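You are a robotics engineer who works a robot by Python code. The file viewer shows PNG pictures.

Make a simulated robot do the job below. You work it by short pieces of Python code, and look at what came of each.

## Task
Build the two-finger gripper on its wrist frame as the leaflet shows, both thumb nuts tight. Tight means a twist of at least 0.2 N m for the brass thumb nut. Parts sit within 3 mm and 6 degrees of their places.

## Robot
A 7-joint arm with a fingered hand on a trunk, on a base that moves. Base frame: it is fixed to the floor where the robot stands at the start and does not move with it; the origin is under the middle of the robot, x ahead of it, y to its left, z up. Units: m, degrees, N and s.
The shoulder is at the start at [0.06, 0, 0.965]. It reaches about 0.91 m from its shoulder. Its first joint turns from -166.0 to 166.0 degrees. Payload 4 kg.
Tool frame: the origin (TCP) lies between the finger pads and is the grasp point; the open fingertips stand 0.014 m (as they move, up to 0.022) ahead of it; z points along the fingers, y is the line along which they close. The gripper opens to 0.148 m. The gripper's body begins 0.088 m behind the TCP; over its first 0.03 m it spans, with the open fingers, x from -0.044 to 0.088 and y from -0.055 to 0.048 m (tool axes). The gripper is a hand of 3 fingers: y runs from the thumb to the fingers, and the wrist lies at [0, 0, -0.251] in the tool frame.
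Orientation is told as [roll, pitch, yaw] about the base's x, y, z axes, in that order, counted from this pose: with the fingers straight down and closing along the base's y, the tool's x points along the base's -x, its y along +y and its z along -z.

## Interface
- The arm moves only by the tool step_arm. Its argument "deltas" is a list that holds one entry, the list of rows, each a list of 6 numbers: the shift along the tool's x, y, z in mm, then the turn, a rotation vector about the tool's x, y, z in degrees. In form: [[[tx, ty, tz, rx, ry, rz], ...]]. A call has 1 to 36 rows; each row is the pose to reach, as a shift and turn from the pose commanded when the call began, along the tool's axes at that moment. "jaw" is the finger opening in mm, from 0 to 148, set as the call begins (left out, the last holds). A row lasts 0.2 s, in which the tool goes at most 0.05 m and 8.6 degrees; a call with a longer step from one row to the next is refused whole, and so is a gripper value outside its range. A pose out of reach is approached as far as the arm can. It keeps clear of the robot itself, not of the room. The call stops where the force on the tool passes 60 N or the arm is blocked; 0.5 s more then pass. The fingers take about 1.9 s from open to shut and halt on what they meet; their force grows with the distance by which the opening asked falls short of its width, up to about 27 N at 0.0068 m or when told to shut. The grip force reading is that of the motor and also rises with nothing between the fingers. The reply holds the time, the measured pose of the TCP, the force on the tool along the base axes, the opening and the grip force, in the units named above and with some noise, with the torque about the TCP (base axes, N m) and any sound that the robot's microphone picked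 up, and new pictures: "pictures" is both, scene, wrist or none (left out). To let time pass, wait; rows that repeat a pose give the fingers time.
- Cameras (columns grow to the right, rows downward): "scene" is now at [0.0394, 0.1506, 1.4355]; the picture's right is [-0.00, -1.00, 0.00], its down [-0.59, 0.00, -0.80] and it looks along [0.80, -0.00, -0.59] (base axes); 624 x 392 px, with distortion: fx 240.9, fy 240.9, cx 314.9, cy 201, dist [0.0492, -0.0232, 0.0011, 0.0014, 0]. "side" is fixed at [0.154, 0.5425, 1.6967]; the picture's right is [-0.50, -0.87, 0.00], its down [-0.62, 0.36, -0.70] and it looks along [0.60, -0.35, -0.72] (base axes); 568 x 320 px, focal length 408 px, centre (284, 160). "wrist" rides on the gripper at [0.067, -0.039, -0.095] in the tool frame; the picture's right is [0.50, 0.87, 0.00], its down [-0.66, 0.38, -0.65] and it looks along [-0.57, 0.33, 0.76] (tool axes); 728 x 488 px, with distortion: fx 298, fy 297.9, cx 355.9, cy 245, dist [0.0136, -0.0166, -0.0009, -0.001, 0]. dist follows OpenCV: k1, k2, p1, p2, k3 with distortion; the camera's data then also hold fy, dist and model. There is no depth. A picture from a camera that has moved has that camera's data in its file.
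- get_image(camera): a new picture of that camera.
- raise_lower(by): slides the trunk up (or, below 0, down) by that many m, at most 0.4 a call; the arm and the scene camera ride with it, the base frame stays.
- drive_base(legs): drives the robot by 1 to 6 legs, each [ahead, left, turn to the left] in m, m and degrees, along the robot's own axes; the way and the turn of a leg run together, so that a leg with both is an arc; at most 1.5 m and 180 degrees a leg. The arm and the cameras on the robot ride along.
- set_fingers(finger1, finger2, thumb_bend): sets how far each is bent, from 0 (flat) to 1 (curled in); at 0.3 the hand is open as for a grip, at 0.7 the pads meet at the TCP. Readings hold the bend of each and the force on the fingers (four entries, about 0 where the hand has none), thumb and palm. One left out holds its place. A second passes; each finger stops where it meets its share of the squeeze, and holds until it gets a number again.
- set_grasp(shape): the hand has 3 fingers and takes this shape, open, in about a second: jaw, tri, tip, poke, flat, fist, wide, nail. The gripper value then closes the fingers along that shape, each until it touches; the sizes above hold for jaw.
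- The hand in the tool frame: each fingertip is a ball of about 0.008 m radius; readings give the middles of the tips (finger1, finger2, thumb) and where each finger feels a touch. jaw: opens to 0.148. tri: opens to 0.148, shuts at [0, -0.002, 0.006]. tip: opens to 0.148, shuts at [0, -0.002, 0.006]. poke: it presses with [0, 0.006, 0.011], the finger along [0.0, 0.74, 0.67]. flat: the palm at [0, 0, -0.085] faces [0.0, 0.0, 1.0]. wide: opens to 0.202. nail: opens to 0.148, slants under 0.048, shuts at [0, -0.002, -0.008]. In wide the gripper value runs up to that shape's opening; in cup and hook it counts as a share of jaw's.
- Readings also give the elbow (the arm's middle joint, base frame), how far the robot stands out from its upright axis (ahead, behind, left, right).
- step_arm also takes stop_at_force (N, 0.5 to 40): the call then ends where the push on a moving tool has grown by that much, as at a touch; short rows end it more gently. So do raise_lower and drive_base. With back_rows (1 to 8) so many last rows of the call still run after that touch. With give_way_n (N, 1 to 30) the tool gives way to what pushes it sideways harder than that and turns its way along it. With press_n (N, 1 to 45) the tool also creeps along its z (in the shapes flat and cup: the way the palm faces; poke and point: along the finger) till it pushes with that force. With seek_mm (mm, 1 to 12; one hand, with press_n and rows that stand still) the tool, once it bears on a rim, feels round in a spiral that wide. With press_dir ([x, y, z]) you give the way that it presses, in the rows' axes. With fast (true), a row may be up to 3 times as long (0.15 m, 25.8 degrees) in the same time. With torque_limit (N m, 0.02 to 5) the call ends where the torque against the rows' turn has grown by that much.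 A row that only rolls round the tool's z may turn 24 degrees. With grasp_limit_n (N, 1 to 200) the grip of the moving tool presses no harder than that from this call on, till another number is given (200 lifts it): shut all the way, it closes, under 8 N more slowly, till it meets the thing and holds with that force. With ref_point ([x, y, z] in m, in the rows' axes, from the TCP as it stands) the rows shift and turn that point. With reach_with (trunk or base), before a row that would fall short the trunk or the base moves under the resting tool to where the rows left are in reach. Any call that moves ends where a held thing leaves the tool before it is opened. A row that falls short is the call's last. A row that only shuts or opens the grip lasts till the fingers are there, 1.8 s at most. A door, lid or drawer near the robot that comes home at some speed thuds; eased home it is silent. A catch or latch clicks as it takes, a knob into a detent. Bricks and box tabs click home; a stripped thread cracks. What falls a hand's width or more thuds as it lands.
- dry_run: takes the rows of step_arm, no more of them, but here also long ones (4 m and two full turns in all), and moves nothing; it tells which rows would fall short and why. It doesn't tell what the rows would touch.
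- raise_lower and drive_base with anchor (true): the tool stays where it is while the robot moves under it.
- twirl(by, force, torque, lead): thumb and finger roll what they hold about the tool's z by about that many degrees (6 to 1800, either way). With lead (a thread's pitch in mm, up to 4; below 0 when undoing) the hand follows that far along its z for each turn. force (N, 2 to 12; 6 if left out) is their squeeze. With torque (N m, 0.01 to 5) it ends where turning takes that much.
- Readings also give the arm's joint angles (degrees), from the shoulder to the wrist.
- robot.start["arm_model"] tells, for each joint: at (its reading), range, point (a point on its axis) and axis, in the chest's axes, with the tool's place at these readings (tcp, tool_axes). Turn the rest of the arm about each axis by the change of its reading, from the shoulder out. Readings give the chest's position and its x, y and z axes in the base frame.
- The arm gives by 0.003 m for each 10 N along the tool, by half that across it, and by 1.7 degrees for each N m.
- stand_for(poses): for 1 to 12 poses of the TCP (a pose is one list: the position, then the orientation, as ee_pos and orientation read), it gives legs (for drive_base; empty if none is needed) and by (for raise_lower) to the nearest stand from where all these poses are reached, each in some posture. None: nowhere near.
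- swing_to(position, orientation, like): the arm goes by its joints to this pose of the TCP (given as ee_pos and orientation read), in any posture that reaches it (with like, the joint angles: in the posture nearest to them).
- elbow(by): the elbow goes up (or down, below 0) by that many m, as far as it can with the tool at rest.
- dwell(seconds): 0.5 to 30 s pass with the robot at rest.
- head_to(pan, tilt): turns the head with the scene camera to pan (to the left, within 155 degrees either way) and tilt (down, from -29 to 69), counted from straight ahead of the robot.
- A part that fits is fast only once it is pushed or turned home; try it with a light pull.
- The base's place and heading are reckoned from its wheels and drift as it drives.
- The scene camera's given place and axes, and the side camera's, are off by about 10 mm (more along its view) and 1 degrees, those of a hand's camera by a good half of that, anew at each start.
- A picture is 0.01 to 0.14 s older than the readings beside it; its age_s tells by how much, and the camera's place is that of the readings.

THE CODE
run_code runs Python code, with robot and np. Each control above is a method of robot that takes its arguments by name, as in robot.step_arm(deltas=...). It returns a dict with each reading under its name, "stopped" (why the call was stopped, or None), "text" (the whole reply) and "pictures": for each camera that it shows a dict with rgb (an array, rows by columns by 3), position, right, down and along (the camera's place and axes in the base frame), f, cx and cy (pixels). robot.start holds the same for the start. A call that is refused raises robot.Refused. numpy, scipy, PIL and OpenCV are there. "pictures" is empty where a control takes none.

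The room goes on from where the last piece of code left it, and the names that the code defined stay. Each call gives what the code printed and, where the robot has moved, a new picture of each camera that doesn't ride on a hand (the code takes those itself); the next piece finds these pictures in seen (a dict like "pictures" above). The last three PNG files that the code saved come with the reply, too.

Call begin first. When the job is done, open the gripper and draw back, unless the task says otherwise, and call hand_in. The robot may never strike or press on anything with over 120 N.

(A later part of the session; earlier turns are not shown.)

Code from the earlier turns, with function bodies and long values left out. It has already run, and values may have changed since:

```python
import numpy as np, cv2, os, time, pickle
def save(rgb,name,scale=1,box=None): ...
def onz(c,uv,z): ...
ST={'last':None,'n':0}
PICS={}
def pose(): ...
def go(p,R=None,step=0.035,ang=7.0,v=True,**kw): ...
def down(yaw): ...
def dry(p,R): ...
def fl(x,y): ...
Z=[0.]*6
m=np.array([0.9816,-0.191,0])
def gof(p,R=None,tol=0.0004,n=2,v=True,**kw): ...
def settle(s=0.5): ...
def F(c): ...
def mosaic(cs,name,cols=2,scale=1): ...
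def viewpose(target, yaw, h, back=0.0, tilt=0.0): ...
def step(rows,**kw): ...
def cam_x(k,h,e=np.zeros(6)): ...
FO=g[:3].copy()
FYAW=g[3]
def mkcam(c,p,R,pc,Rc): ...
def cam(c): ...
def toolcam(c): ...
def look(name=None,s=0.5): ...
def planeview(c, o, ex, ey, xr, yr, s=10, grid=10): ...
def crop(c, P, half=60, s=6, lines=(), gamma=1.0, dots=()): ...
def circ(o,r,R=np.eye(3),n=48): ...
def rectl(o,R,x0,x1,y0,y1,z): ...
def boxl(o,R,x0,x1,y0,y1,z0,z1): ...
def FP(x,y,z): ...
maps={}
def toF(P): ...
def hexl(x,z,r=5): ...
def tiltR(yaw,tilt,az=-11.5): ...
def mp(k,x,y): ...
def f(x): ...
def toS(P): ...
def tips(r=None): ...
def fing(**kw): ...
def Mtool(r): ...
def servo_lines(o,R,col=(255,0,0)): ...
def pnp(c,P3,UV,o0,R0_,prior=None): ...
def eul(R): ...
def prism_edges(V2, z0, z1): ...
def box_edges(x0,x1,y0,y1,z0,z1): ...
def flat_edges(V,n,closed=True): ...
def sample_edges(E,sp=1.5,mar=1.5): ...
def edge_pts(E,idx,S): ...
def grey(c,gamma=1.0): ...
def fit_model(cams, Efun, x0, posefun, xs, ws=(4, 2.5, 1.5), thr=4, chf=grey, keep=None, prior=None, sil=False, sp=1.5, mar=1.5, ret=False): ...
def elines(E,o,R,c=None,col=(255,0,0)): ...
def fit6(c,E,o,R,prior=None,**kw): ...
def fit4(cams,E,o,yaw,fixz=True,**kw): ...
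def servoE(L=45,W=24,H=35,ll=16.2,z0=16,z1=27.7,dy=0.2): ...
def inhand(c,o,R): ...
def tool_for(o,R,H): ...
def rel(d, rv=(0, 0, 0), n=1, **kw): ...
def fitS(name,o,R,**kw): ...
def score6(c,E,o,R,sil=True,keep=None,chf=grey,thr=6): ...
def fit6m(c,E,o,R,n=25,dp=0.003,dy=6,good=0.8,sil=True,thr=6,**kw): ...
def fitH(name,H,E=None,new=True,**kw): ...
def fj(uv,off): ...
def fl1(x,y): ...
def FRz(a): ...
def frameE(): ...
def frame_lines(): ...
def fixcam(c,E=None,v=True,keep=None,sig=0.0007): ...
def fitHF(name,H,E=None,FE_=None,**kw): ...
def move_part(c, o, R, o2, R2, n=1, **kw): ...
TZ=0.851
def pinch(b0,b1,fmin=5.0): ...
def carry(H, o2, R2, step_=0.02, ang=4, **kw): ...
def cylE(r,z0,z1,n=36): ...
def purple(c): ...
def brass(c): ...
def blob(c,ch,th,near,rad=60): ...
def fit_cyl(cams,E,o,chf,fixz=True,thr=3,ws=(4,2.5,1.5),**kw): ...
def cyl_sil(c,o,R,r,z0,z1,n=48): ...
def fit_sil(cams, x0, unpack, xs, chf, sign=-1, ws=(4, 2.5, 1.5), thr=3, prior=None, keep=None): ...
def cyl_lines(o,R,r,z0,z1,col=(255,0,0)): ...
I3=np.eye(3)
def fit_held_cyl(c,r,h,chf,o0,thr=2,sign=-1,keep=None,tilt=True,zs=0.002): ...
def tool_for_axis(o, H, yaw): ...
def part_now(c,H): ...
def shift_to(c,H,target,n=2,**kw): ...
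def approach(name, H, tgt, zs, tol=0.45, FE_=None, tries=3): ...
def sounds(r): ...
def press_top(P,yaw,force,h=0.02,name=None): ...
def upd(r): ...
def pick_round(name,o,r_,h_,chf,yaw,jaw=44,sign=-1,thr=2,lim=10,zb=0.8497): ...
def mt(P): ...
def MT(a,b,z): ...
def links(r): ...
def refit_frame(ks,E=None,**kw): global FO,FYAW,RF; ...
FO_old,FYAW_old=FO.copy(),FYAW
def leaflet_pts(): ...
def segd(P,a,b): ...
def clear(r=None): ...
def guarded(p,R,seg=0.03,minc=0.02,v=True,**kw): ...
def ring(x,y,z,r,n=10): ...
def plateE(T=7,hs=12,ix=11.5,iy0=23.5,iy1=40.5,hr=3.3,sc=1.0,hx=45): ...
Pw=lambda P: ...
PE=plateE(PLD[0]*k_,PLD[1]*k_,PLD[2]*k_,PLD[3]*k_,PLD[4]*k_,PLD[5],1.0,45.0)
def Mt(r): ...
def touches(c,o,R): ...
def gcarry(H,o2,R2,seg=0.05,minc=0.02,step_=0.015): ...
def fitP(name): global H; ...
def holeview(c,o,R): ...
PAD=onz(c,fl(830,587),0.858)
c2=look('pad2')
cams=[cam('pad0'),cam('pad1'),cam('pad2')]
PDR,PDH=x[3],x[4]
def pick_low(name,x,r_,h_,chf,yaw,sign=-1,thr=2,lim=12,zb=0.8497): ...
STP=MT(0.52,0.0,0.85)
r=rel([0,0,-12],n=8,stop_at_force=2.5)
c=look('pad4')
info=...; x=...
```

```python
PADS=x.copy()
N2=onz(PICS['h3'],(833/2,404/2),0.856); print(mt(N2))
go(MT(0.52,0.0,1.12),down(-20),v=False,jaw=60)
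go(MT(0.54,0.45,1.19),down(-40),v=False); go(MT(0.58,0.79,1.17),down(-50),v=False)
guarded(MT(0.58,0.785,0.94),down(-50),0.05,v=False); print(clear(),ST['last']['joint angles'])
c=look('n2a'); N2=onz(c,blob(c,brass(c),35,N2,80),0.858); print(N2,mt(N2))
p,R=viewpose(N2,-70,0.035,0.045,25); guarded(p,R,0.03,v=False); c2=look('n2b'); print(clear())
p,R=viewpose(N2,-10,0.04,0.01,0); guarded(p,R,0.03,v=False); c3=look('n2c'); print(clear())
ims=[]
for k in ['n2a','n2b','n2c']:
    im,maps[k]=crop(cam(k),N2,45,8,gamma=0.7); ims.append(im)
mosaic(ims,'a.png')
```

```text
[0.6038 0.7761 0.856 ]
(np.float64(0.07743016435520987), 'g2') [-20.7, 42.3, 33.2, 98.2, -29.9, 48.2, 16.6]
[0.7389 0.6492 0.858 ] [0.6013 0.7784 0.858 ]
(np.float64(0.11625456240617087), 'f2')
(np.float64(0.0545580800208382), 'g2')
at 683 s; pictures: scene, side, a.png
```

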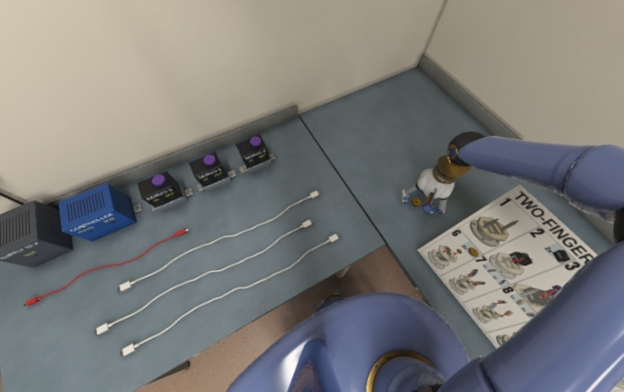

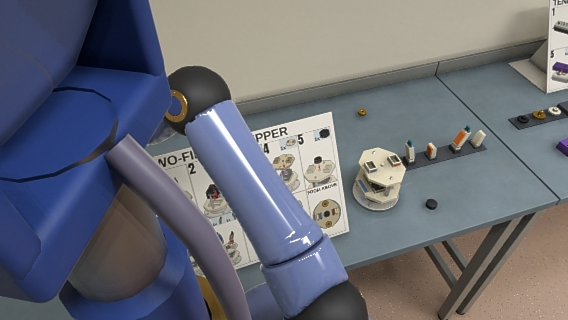

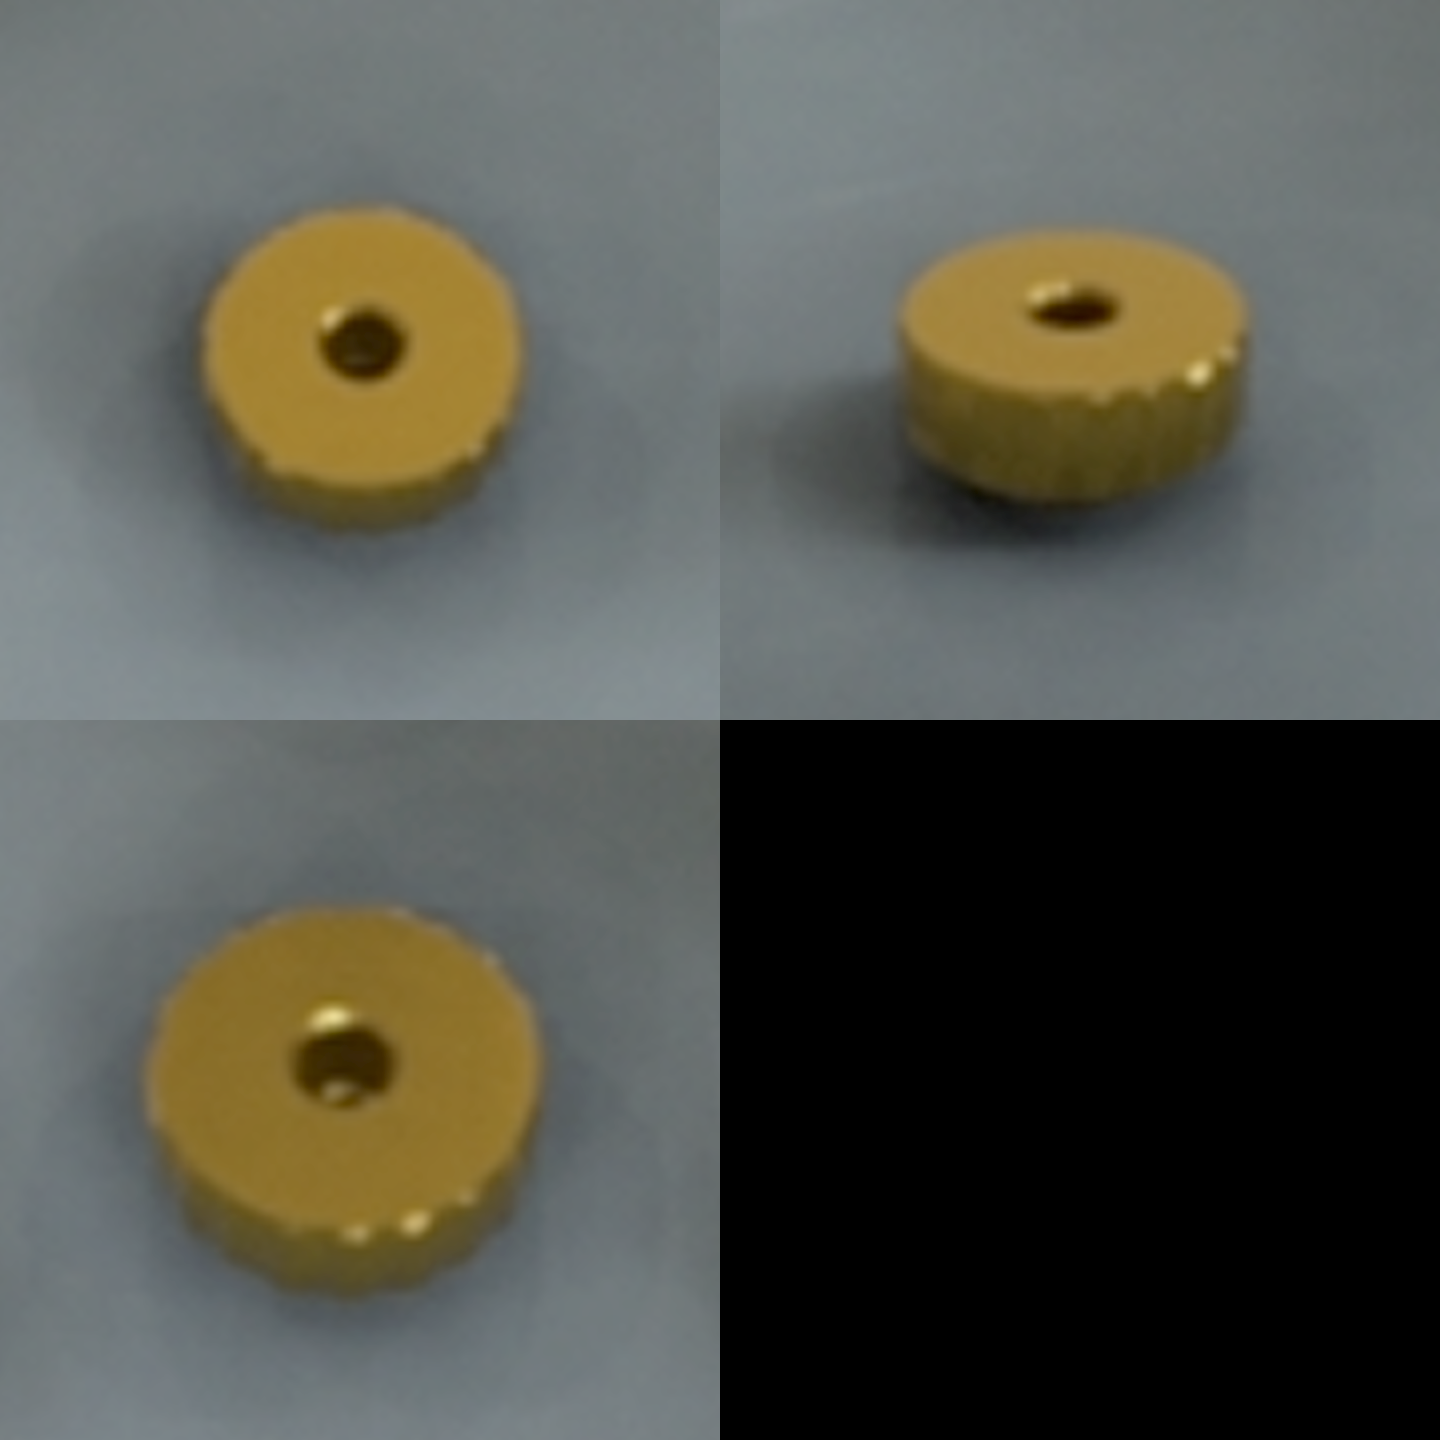

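```python
cams=[cam(k) for k in ['n2a','n2b','n2c']]
x,info=fit_sil(cams,np.r_[N2[:2],13.5,4,13],lambda x,j:(np.r_[x[:2],0.85],I3,x[2],x[3],x[4]),[.001]*2+[1,1,1],brass,thr=3,ws=(6,4,2.5,1.5)); print(x,info)
NR,NZ0,NZ1=x[2:]
o=np.r_[x[:2],0.85+NZ0/1000]
guarded(np.r_[x[:2],0.878],down(-50),0.03,v=False,jaw=50); print(clear())
def pick_nut(name,o,yaw,lim=14,dz=0.0):
    R=down(yaw); zb=0.85+NZ0/1000
    r=gof(np.r_[o[:2],TZ+0.017+dz],R,v=False,stop_at_force=3); c=look(name+'b')
    x,info=fit_sil([c],o,lambda y,j:(y[:3],I3,NR,0,NZ1-NZ0),[.001]*3,brass,thr=3,prior=lambda y:[(y[2]-zb)/0.0005]); print(x,info,'tool',c['tool'][0])
    e=(x-c['tool'][0])[:2]*1000
    if np.linalg.norm(e)>1.0: rel([*e,0])
    if dz==0: r=step([Z]*5,press_n=2); print(r['ee_pos'],r.get('mean force'),tips())
    r=step([Z]*6,jaw=0,grasp_limit_n=lim); print(r['grip_width'],tips(),r['finger forces'])
    rel([0,0,16],n=2); c=look(name+'c'); print(ST['last']['grip_width'],tips(),ST['last']['finger forces'])
    H,tcam=fit_held_cyl(c,NR,NZ1-NZ0,brass,np.array([0,0,0.015+dz-NZ0/1000]),thr=3)
    save(crop(tcam,H[0],(90,70),7,cyl_lines(*H,NR,0,NZ1-NZ0),0.7)[0],'a.png')
    return H
H=pick_nut('n2',o,-50)
```

```text
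[ 0.7375  0.6499 12.909   4.4882 13.3282] {'n': 137, 'med': 0.442}
(np.float64(0.07147113078165787), 'g2')
[0.7374 0.6505 0.8554] {'n': 47, 'med': 0.082} tool [0.7367 0.6505 0.8684]
[0.7354, 0.6494, 0.8667] [0.11, 0.27, 0.06] (r33.0 a32 z6.5) (r34.0 a151 z6.6) (r33.1 a-89 z5.5)
0.0222 (r17.6 a26 z4.7) (r20.5 a149 z6.4) (r16.7 a-90 z4.9) [11.2, 13.8, 0.0, 0.1, 11.9, 0.1]
0.0222 (r18.0 a28 z5.4) (r20.4 a152 z5.7) (r16.7 a-90 z4.9) [11.6, 13.6, 0.0, 0.0, 12.0, 0.0]
held [0.02 1.25 8.83] [1. 2.] {'n': 41, 'med': 0.169}
at 694 s; pictures: scene, side, a.png
```

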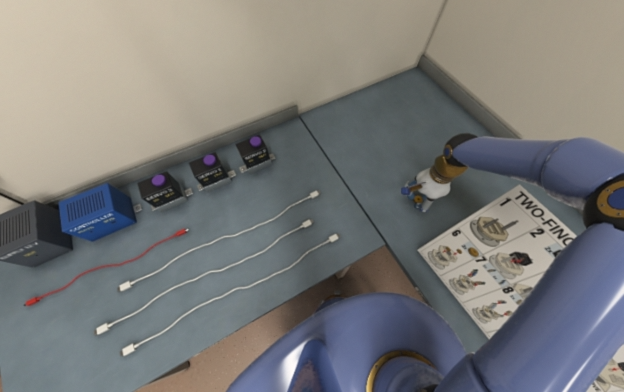

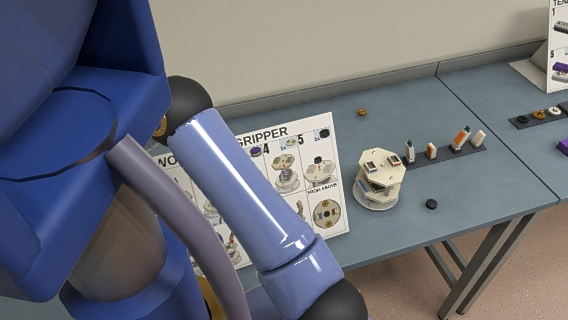

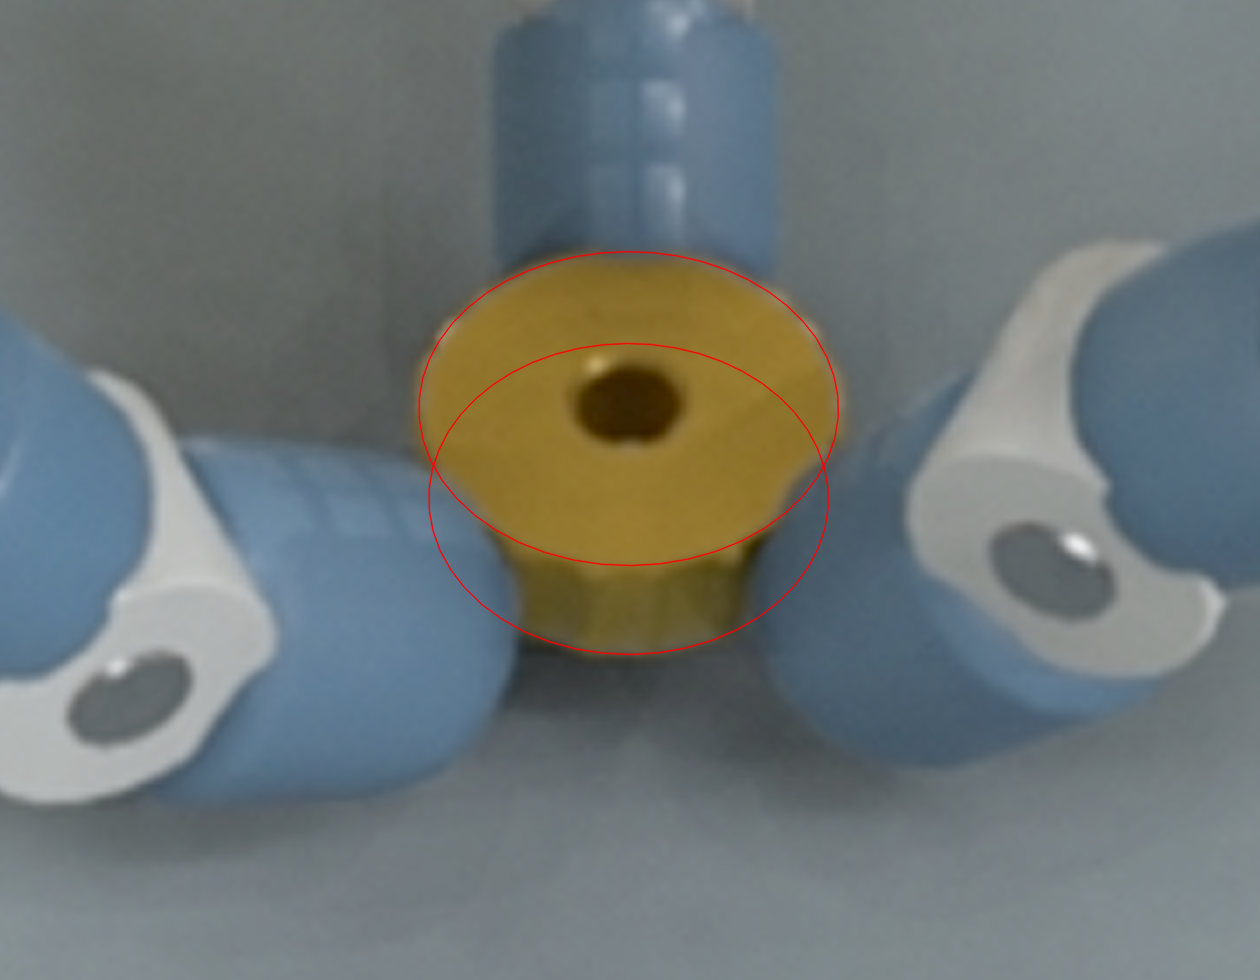

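```python
guarded(MT(0.585,0.79,1.17),down(-50),0.06,v=False)
go(MT(0.55,0.45,1.19),down(-40),v=False,step=0.025)
go(MT(0.51,-0.05,1.10),down(-40),v=False,step=0.025); print(clear(),tips())
STN=MT(0.52,-0.11,0.85); print(dry(STN+[0,0,0.016],down(-40))[:50])
gof(STN+[0,0,0.022],down(-40),step=0.02); print(ST['last']['joint angles'])
r=rel([0,0,-12],n=8,stop_at_force=2.5)
step([Z]*3,jaw=50); rel([0,0,35],n=3)
c=look('n2d'); save(crop(c,STN,(90,70),7,[],0.7)[0],'a.png')
go(MT(0.51,-0.05,1.10),down(-40),v=False); go(MT(0.56,0.40,1.22),down(-40),v=False); print(clear())
r=upd(robot.head_to(pan=-10,tilt=62))
r=upd(robot.drive_base(legs=[[0.0,-0.39,0]])); print(r['stopped'],r['robot x, y, heading'],mt(r['chest position']),r['ee_pos'])
```

```text
(np.float64(0.2872705235305073), 'g0') (r18.9 a29 z4.4) (r18.7 a147 z4.2) (r17.0 a-89 z6.2)
every row is in reach
fingertips at the last pose,
gof time_s=710.8 ee_pos=[0.4902, -0.2076, 0.8733] orientation=[0.2, -0.1, -40.3] ft_force=[-0.6, 0.7, -1.2] moment=[-0.02, -0.01, 0.0] grip_width=0.0225 grip_force=14.5 stopped=None
[61.8, 66.6, -2.1, 53.4, 2.5, 60.0, -124.4]
   >> 713.0 ['stopped in row 8: the force on the tool changed by as much as was aske'] []
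(np.float64(0.10635565298925023), 'f1')
None [0.1804, 0.0157, -10.7] [0.1747 0.0484 1.1538] [0.5487, -0.0994, 1.2201]
at 727 s; pictures: scene, side, a.png
```

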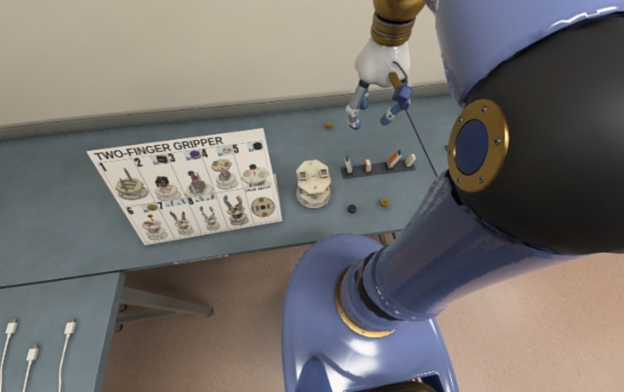

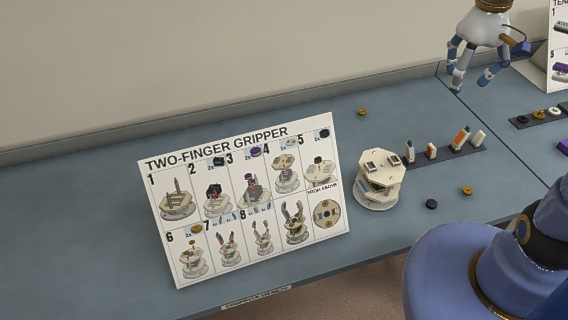

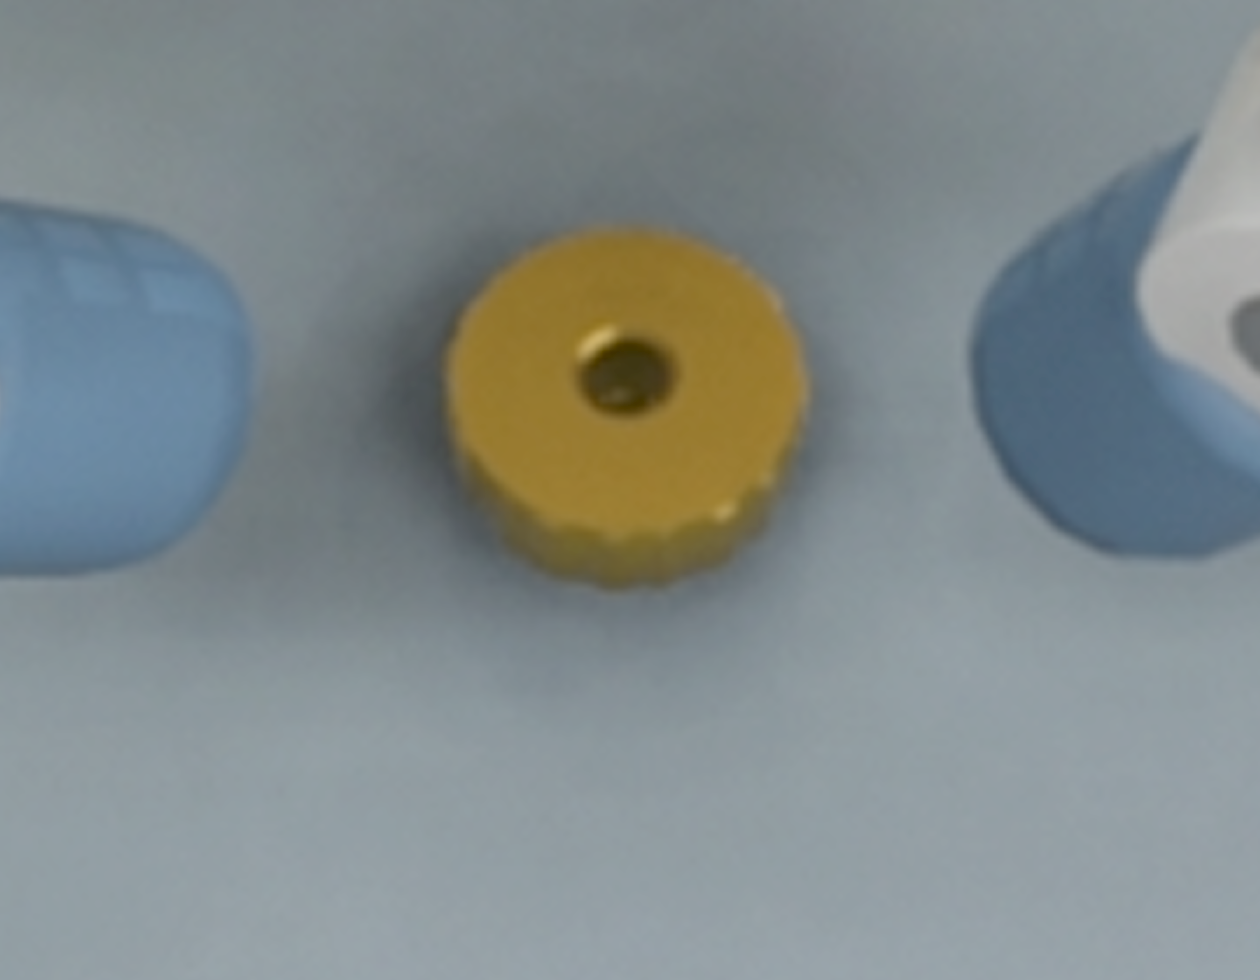

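```python
PZ=55.3
def shiftE(E,d): return [(a+d,b+d,n1,n2) for a,b,n1,n2 in E]
FE=shiftE(PE,np.array([0,0,PZ]))
go(FP(-20,-30,220),down(-41),v=False,jaw=120)
ks=[]
for i,(yaw,h,back) in enumerate([(-41,0.065,0.025),(5,0.065,0.025),(48,0.065,0.025)]):
    p,R=viewpose(FP(0,0,62),yaw,h,back,0); go(p,R,v=False); look(f'h{i}'); ks.append(f'h{i}'); print(ST['last']['joint angles'])
FO_prev=FO.copy()
cams=refit_frame(ks); DR=FO-FO_old; LP=leaflet_pts()
cams=[fixcam(c) for c in cams]
ims=[]
for k,c in zip(ks,cams):
    L=[circ(FP(0,0,68.3),0.003)]+[circ(FP(x,0,69),0.002) for x in(-45,45)]
    im,maps[k]=crop(c,FP(0,0,65),(120,90),3,L); ims.append(im)
mosaic(ims,'a.png')
```

```text
[13.6, 11.4, 27.3, 125.0, -7.4, 44.9, -41.5]
[21.4, 12.4, 32.7, 124.0, -9.6, 45.9, -88.0]
[30.0, 16.4, 41.5, 121.2, -14.6, 47.2, -128.7]
frame (np.float64(0.7303901952938038), array([0.6116, 0.0021, 0.8975]), np.float64(-11.89332927418146), 0.21161089522238954) shift [-1.   0.6 -0.1] -0.04
  fixcam [ 0.01  0.1  -0.01] 284 0.076
  fixcam [-0.1  -0.34  0.43] 272 0.081
  fixcam [-0.66  0.2  -0.25] 271 0.069
at 735 s; pictures: scene, side, a.png
```

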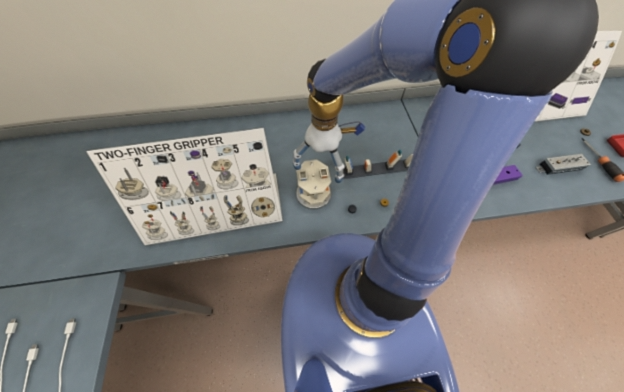

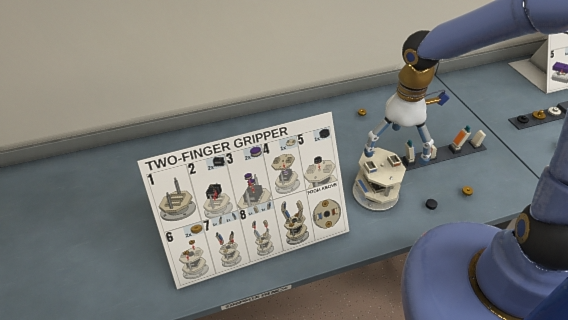

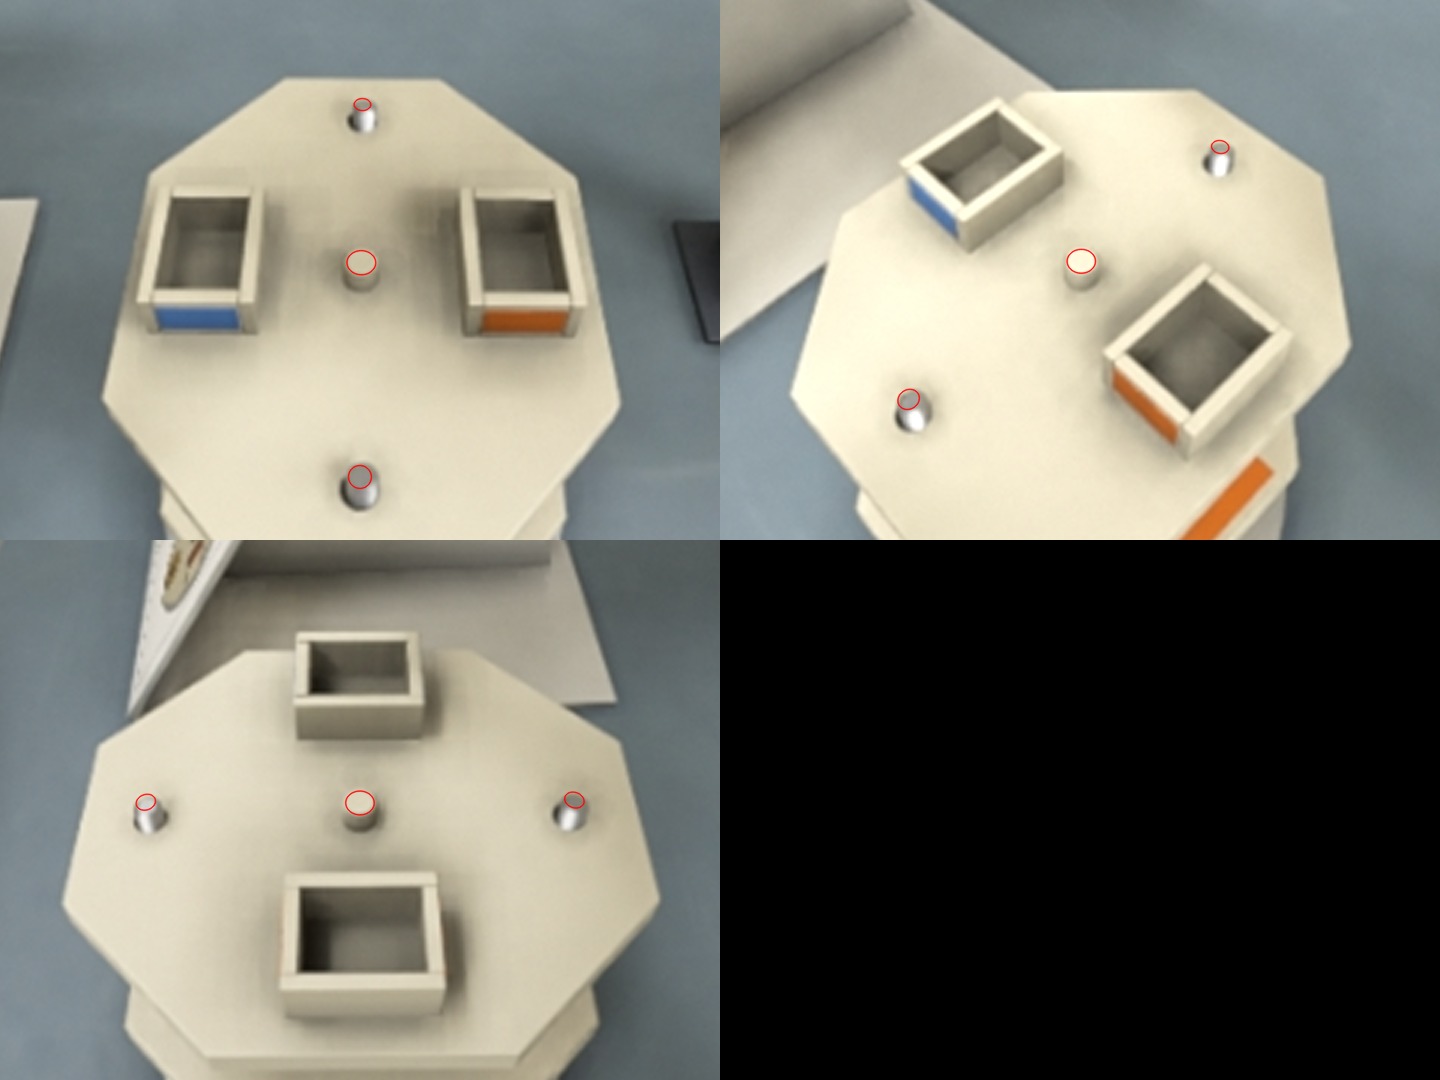

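```python
YAWP=FYAW+60
PADS=PADS+(FO-FO_prev)
R=down(YAWP); pg=np.r_[PADS[:2],0.8495+0.0155]-R@np.r_[Mtool(23.5)[:2],0]
go(pg+[0,0,0.16],R,v=False,jaw=70)
fing(finger1=0.55,thumb_bend=0.55,finger2=0.44); settle(0.5)
gof(pg+[0,0,0.03],R,step=0.02); print(ST['last']['joint angles'],tips())
def fit_pad(c,x): 
    x,info=fit_sil([c],x,lambda y,j:(y[:3],I3,PDR,0,PDH),[.001]*3,grey,sign=1,thr=3,ws=(8,4,2.5,1.5),prior=lambda y:[(y[2]-0.85)/0.0005]); print(x,info); return x
c=look('pad5'); x=fit_pad(c,np.r_[PADS[:2],0.85])
pg=np.r_[x[:2],0.8675]-R@np.r_[Mtool(23.5)[:2],0]
gof(pg,R,stop_at_force=3); c=look('pad6'); x=fit_pad(c,x)
pt,Rt=c['tool']; print('pad in tool',Rt.T@(x-pt)*1000,'want',Mtool(23.5)*1000)
save(crop(c,x,(120,80),6,cyl_lines(x,I3,PDR,0,PDH),0.7)[0],'a.png')
```

```text
{'finger1': 0.55, 'thumb_bend': 0.55, 'finger2': 0.44} [0.55, 0.44, 0.55] (r36.3 a31 z5.9) (r56.7 a150 z5.9) (r35.9 a-91 z6.4) [0.1, 0.0, 0.0, 0.0, 0.1, 0.0] 0.047 0.0 None
gof time_s=740.5 ee_pos=[0.5104, -0.0841, 0.8946] orientation=[0.1, -0.3, 47.9] ft_force=[-0.2, -0.3, -0.4] moment=[0.01, -0.02, -0.02] grip_width=0.047 grip_force=0.0 stopped=None
[28.6, 24.9, 23.0, 141.8, -31.9, 17.5, -125.4] (r36.3 a31 z5.9) (r56.7 a150 z5.9) (r35.9 a-91 z6.4)
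[ 0.5082 -0.0971  0.8498] {'n': 47, 'med': 0.09}
gof time_s=744.2 ee_pos=[0.5116, -0.0853, 0.8671] orientation=[-0.4, -0.3, 48.1] ft_force=[-0.4, -0.5, 0.4] moment=[0.01, -0.04, -0.02] grip_width=0.047 grip_force=0.0 stopped=None
[ 0.5086 -0.0972  0.8497] {'n': 47, 'med': 0.111}
pad in tool [10.198  -5.3505 17.2723] want [10.1755 -5.875   6.    ]
at 745 s; pictures: scene, side, a.png
```

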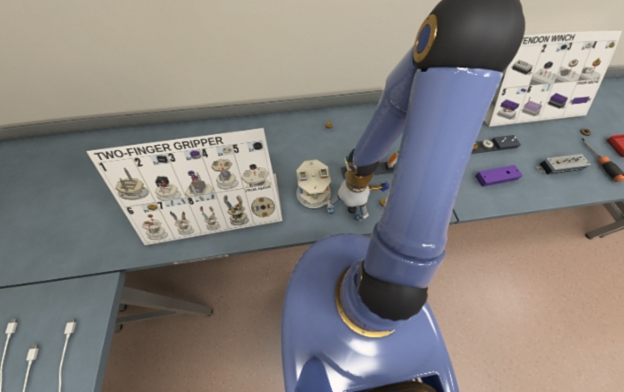

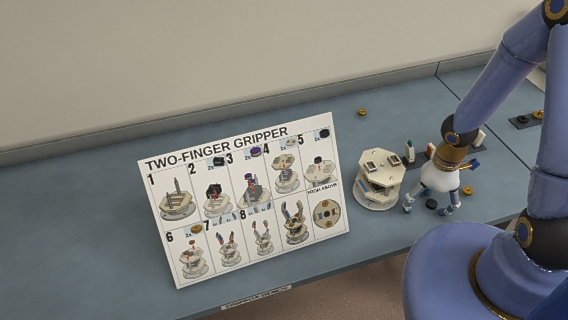

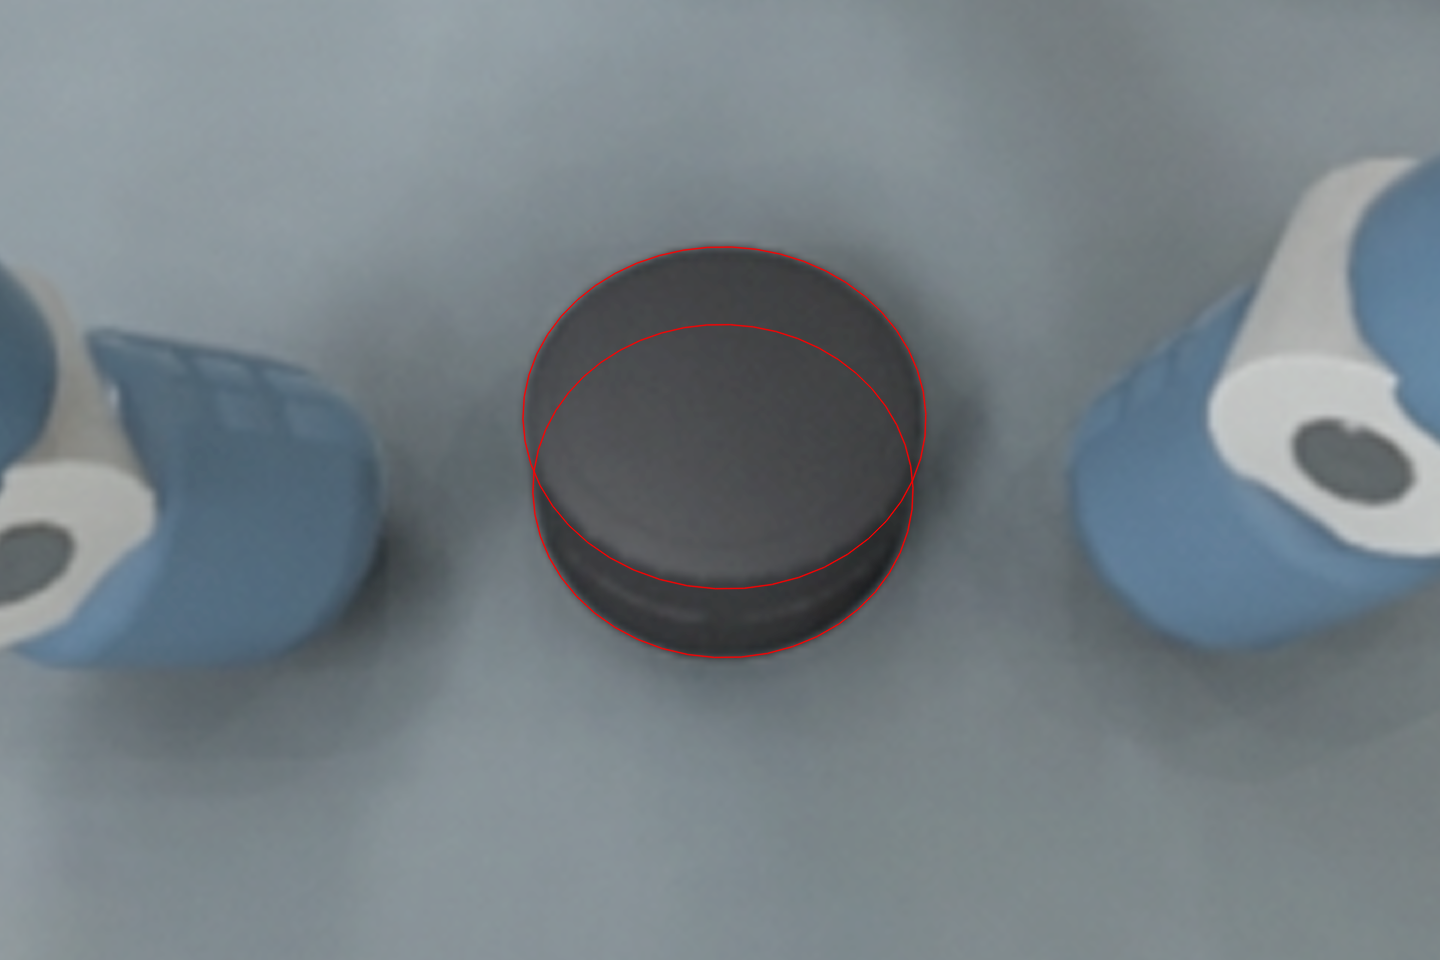

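```python
import inspect
r=step([Z]*5,press_n=2); print(r['ee_pos'],r.get('mean force'),tips())
c=look('pd0')
pinch(0.605,0.632)
c=look('pd1')
save(F(c),'a.png')
```

```text
[0.5107, -0.0855, 0.8649] [0.08, 0.12, 0.49] (r36.3 a31 z5.9) (r56.7 a150 z5.9) (r35.9 a-91 z6.4)
{'finger1': 0.605, 'thumb_bend': 0.605} [0.57, 0.44, 0.6] (r32.6 a30 z7.0) (r56.7 a150 z5.9) (r26.6 a-90 z6.0) [4.1, 0.0, 0.0, 0.0, 0.0, 0.0] 0.0361 1.8 None
{'finger1': 0.632, 'thumb_bend': 0.632} [0.59, 0.44, 0.63] (r28.5 a31 z7.4) (r56.7 a150 z5.9) (r21.0 a-90 z5.8) [4.5, 0.0, 0.1, 0.0, 0.3, 0.0] 0.0272 2.7 None
{'finger1': 0.632} [0.61, 0.44, 0.64] (r24.5 a31 z7.3) (r56.7 a150 z5.9) (r21.0 a-90 z5.8) [7.4, 0.0, 0.0, 0.1, 3.5, 0.0] 0.0245 6.0 None
{'finger1': 0.635} [0.61, 0.44, 0.63] (r23.2 a34 z5.8) (r55.9 a151 z5.4) (r20.1 a-89 z5.1) [5.9, 0.1, 0.1, 0.0, 3.3, 0.0] 0.0242 5.0 None
{'finger1': 0.638} [0.62, 0.44, 0.63] (r23.3 a32 z6.4) (r55.3 a149 z5.9) (r20.1 a-89 z5.1) [6.5, 1.2, 0.0, 0.1, 5.5, 0.0] 0.0231 6.7 None
pinch (r23.3 a32 z6.4) (r55.8 a150 z5.7) (r21.1 a-90 z4.9) [7.4, 0.0, 0.0, 0.1, 5.7, 0.0]
at 755 s; pictures: scene, side, a.png
```

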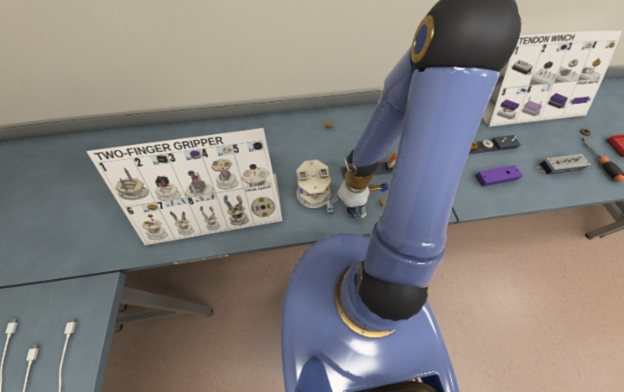

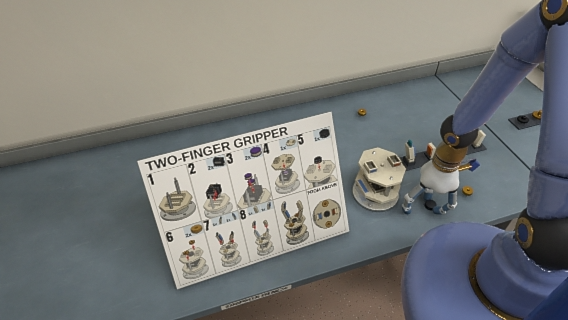

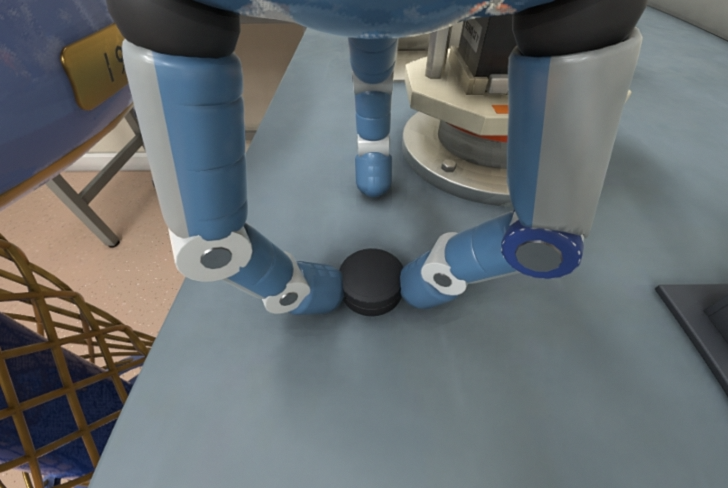

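```python
r=rel([0,0,16],n=2); print(r['ee_pos'],tips(),r['finger forces'])
r=settle(0.7); print(tips(),r['finger forces'])
c=look('pd2')
H,tcam=fit_held_cyl(c,PDR,PDH,grey,np.array([0.0095,-0.0055,0.0145]),thr=3,sign=1)
save(mosaic([crop(tcam,H[0],(60,60),6,cyl_lines(*H,PDR,0,PDH),0.6)[0],crop(tcam,H[0],(60,60),6,None,0.6)[0]]),'a.png')
save(F(c),'b.png')
```

```text
[0.5106, -0.0856, 0.8805] (r23.1 a30 z5.5) (r55.8 a150 z5.7) (r21.1 a-90 z4.9) [5.7, 0.0, 0.0, 0.0, 6.0, 0.0]
(r23.1 a30 z5.5) (r55.8 a150 z5.7) (r21.1 a-90 z4.9) [5.7, 0.0, 0.0, 0.1, 5.9, 0.1]
held [ 7.43 -2.85 14.96] [-1.2 -1.5] {'n': 46, 'med': 0.054}
Traceback (most recent call last):
  File "code99", line 5, in <module>
    save(mosaic([crop(tcam,H[0],(60,60),6,cyl_lines(*H,PDR,0,PDH),0.6)[0],crop(tcam,H[0],(60,60),6,None,0.6)[0]]),'a.png')
                                                                          ~~~~^^^^^^^^^^^^^^^^^^^^^^^^^^^^^^
TypeError: 'NoneType' object is not iterable
at 757 s; pictures: scene, side
```

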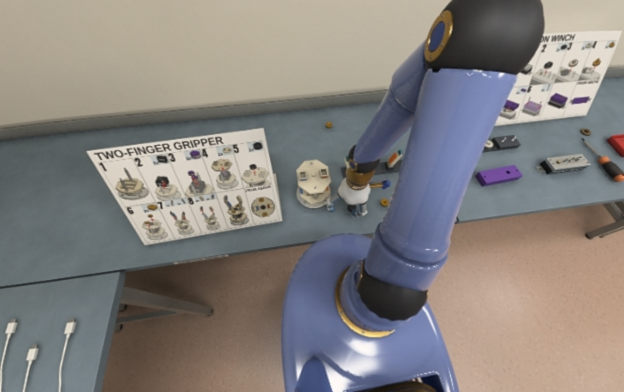

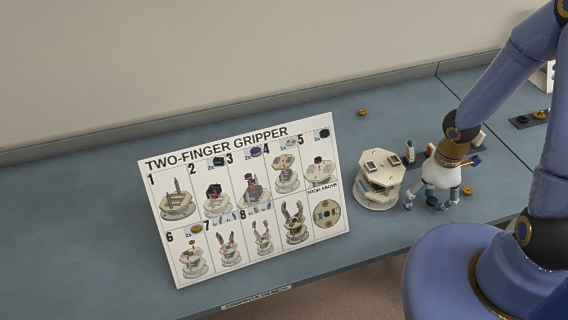

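```python
save(mosaic([crop(tcam,H[0],(60,60),6,cyl_lines(*H,PDR,0,PDH),0.6)[0],crop(tcam,H[0],(60,60),6,[],0.6)[0]]),'a.png')
save(F(c),'b.png')
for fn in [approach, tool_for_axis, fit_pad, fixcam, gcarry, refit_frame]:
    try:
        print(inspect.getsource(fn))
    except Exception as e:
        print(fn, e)
```

```text
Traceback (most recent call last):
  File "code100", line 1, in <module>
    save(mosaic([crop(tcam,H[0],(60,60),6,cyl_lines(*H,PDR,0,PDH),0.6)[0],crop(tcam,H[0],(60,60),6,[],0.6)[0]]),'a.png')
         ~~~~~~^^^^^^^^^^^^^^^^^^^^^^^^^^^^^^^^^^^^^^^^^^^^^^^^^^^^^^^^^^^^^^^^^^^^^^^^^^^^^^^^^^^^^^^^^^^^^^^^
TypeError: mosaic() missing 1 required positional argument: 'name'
at 757 s; pictures: none, as the robot has not moved
```

```python
mosaic([crop(tcam,H[0],(60,60),6,cyl_lines(*H,PDR,0,PDH),0.6)[0],crop(tcam,H[0],(60,60),6,[],0.6)[0]],'a.png')
save(F(c),'b.png')
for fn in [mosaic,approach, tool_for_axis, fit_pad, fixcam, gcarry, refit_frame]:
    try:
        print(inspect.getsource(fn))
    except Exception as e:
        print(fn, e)
```

```text
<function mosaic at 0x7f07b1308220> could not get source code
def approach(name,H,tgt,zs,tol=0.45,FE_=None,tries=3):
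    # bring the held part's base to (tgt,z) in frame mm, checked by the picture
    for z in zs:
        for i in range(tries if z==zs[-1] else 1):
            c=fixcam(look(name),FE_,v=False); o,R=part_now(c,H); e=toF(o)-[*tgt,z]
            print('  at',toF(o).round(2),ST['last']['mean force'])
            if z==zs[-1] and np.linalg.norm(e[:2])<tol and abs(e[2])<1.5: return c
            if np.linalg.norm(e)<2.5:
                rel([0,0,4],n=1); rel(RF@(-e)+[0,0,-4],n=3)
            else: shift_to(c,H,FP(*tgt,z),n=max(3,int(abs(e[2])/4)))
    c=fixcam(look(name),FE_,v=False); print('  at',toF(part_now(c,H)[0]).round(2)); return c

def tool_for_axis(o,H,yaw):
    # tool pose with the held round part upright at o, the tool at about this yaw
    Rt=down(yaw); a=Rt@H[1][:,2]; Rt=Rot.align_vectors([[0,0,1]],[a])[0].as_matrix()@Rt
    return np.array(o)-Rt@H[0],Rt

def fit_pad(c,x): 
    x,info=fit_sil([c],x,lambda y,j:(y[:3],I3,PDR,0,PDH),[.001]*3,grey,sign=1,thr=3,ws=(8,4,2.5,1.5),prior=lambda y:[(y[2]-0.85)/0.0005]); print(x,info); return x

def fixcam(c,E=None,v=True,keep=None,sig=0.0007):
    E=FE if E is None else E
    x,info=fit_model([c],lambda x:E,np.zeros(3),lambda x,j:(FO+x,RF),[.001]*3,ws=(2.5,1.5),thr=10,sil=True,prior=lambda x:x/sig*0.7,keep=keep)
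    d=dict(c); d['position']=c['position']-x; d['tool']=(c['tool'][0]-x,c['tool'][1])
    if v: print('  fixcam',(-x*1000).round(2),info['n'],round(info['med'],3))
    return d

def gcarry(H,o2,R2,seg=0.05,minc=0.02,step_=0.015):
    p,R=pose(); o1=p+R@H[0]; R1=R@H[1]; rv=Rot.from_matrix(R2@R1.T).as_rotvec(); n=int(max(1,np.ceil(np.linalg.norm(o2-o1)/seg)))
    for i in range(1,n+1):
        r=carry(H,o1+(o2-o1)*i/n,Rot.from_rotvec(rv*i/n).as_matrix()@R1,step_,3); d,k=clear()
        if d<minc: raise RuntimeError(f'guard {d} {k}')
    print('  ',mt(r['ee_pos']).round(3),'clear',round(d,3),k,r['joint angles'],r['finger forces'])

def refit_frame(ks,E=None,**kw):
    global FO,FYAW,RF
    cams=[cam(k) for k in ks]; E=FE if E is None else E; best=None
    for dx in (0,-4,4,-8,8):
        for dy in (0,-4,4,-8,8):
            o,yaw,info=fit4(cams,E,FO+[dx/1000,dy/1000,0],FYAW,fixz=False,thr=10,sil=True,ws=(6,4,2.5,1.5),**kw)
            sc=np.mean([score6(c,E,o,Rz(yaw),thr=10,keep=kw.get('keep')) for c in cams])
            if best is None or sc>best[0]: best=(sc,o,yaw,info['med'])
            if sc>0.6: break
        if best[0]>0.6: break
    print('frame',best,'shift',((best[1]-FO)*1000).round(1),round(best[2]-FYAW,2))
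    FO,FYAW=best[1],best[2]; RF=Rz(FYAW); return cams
at 757 s; pictures: a.png, b.png
```

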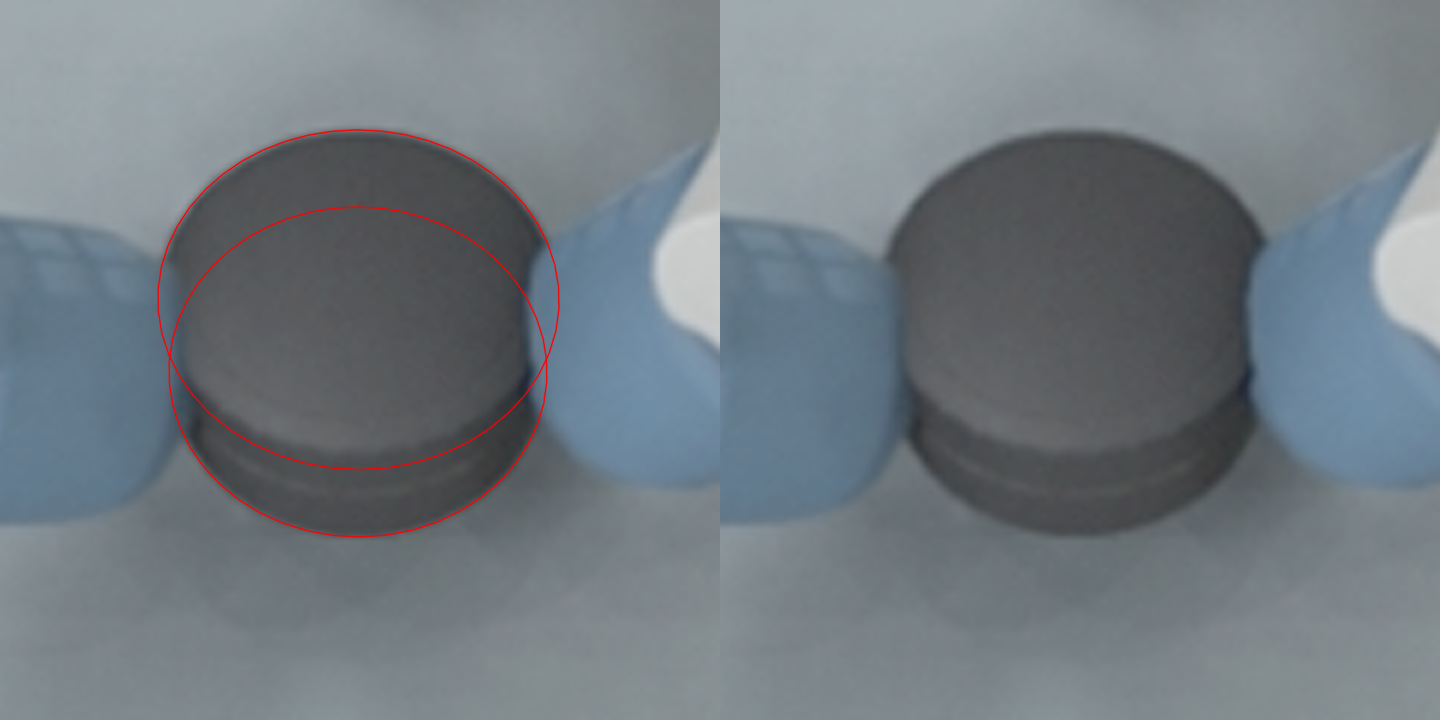

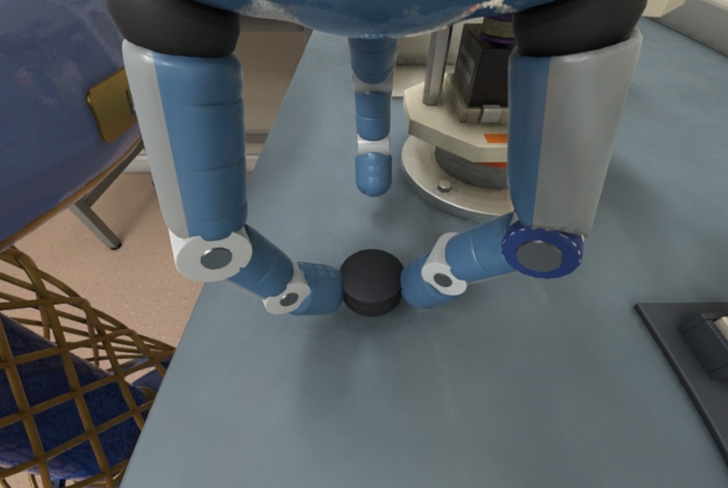

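```python
HP=(H[0],np.diag([1,-1,-1.]))
p,R=pose(); o,Rp=p+R@HP[0],R@HP[1]
gcarry(HP,np.r_[o[:2],FP(0,0,105)[2]],Rp)
gcarry(HP,FP(0,0,105),Rp)
c=fixcam(look('pd3'))
H,tcam=fit_held_cyl(c,PDR,PDH,grey,H[0],thr=3,sign=1)
save(F(c),'b.png')
```

```text
[0.516 0.014 1.019] clear 0.173 g1 [49.3, 1.3, 42.3, 138.2, -1.2, 40.4, -154.9] [5.6, 0.1, 0.0, 0.0, 5.8, 0.1]
   [0.601 0.126 1.016] clear 0.038 g1 [26.1, 18.9, 43.6, 120.7, -18.3, 46.5, -120.2] [5.6, 0.0, 0.1, 0.0, 5.8, 0.0]
  fixcam [-0.13  0.32  0.33] 218 0.12
held [ 7.05 -2.68 15.63] [-1.6 -1.3] {'n': 45, 'med': 0.069}
at 765 s; pictures: scene, side, b.png
```

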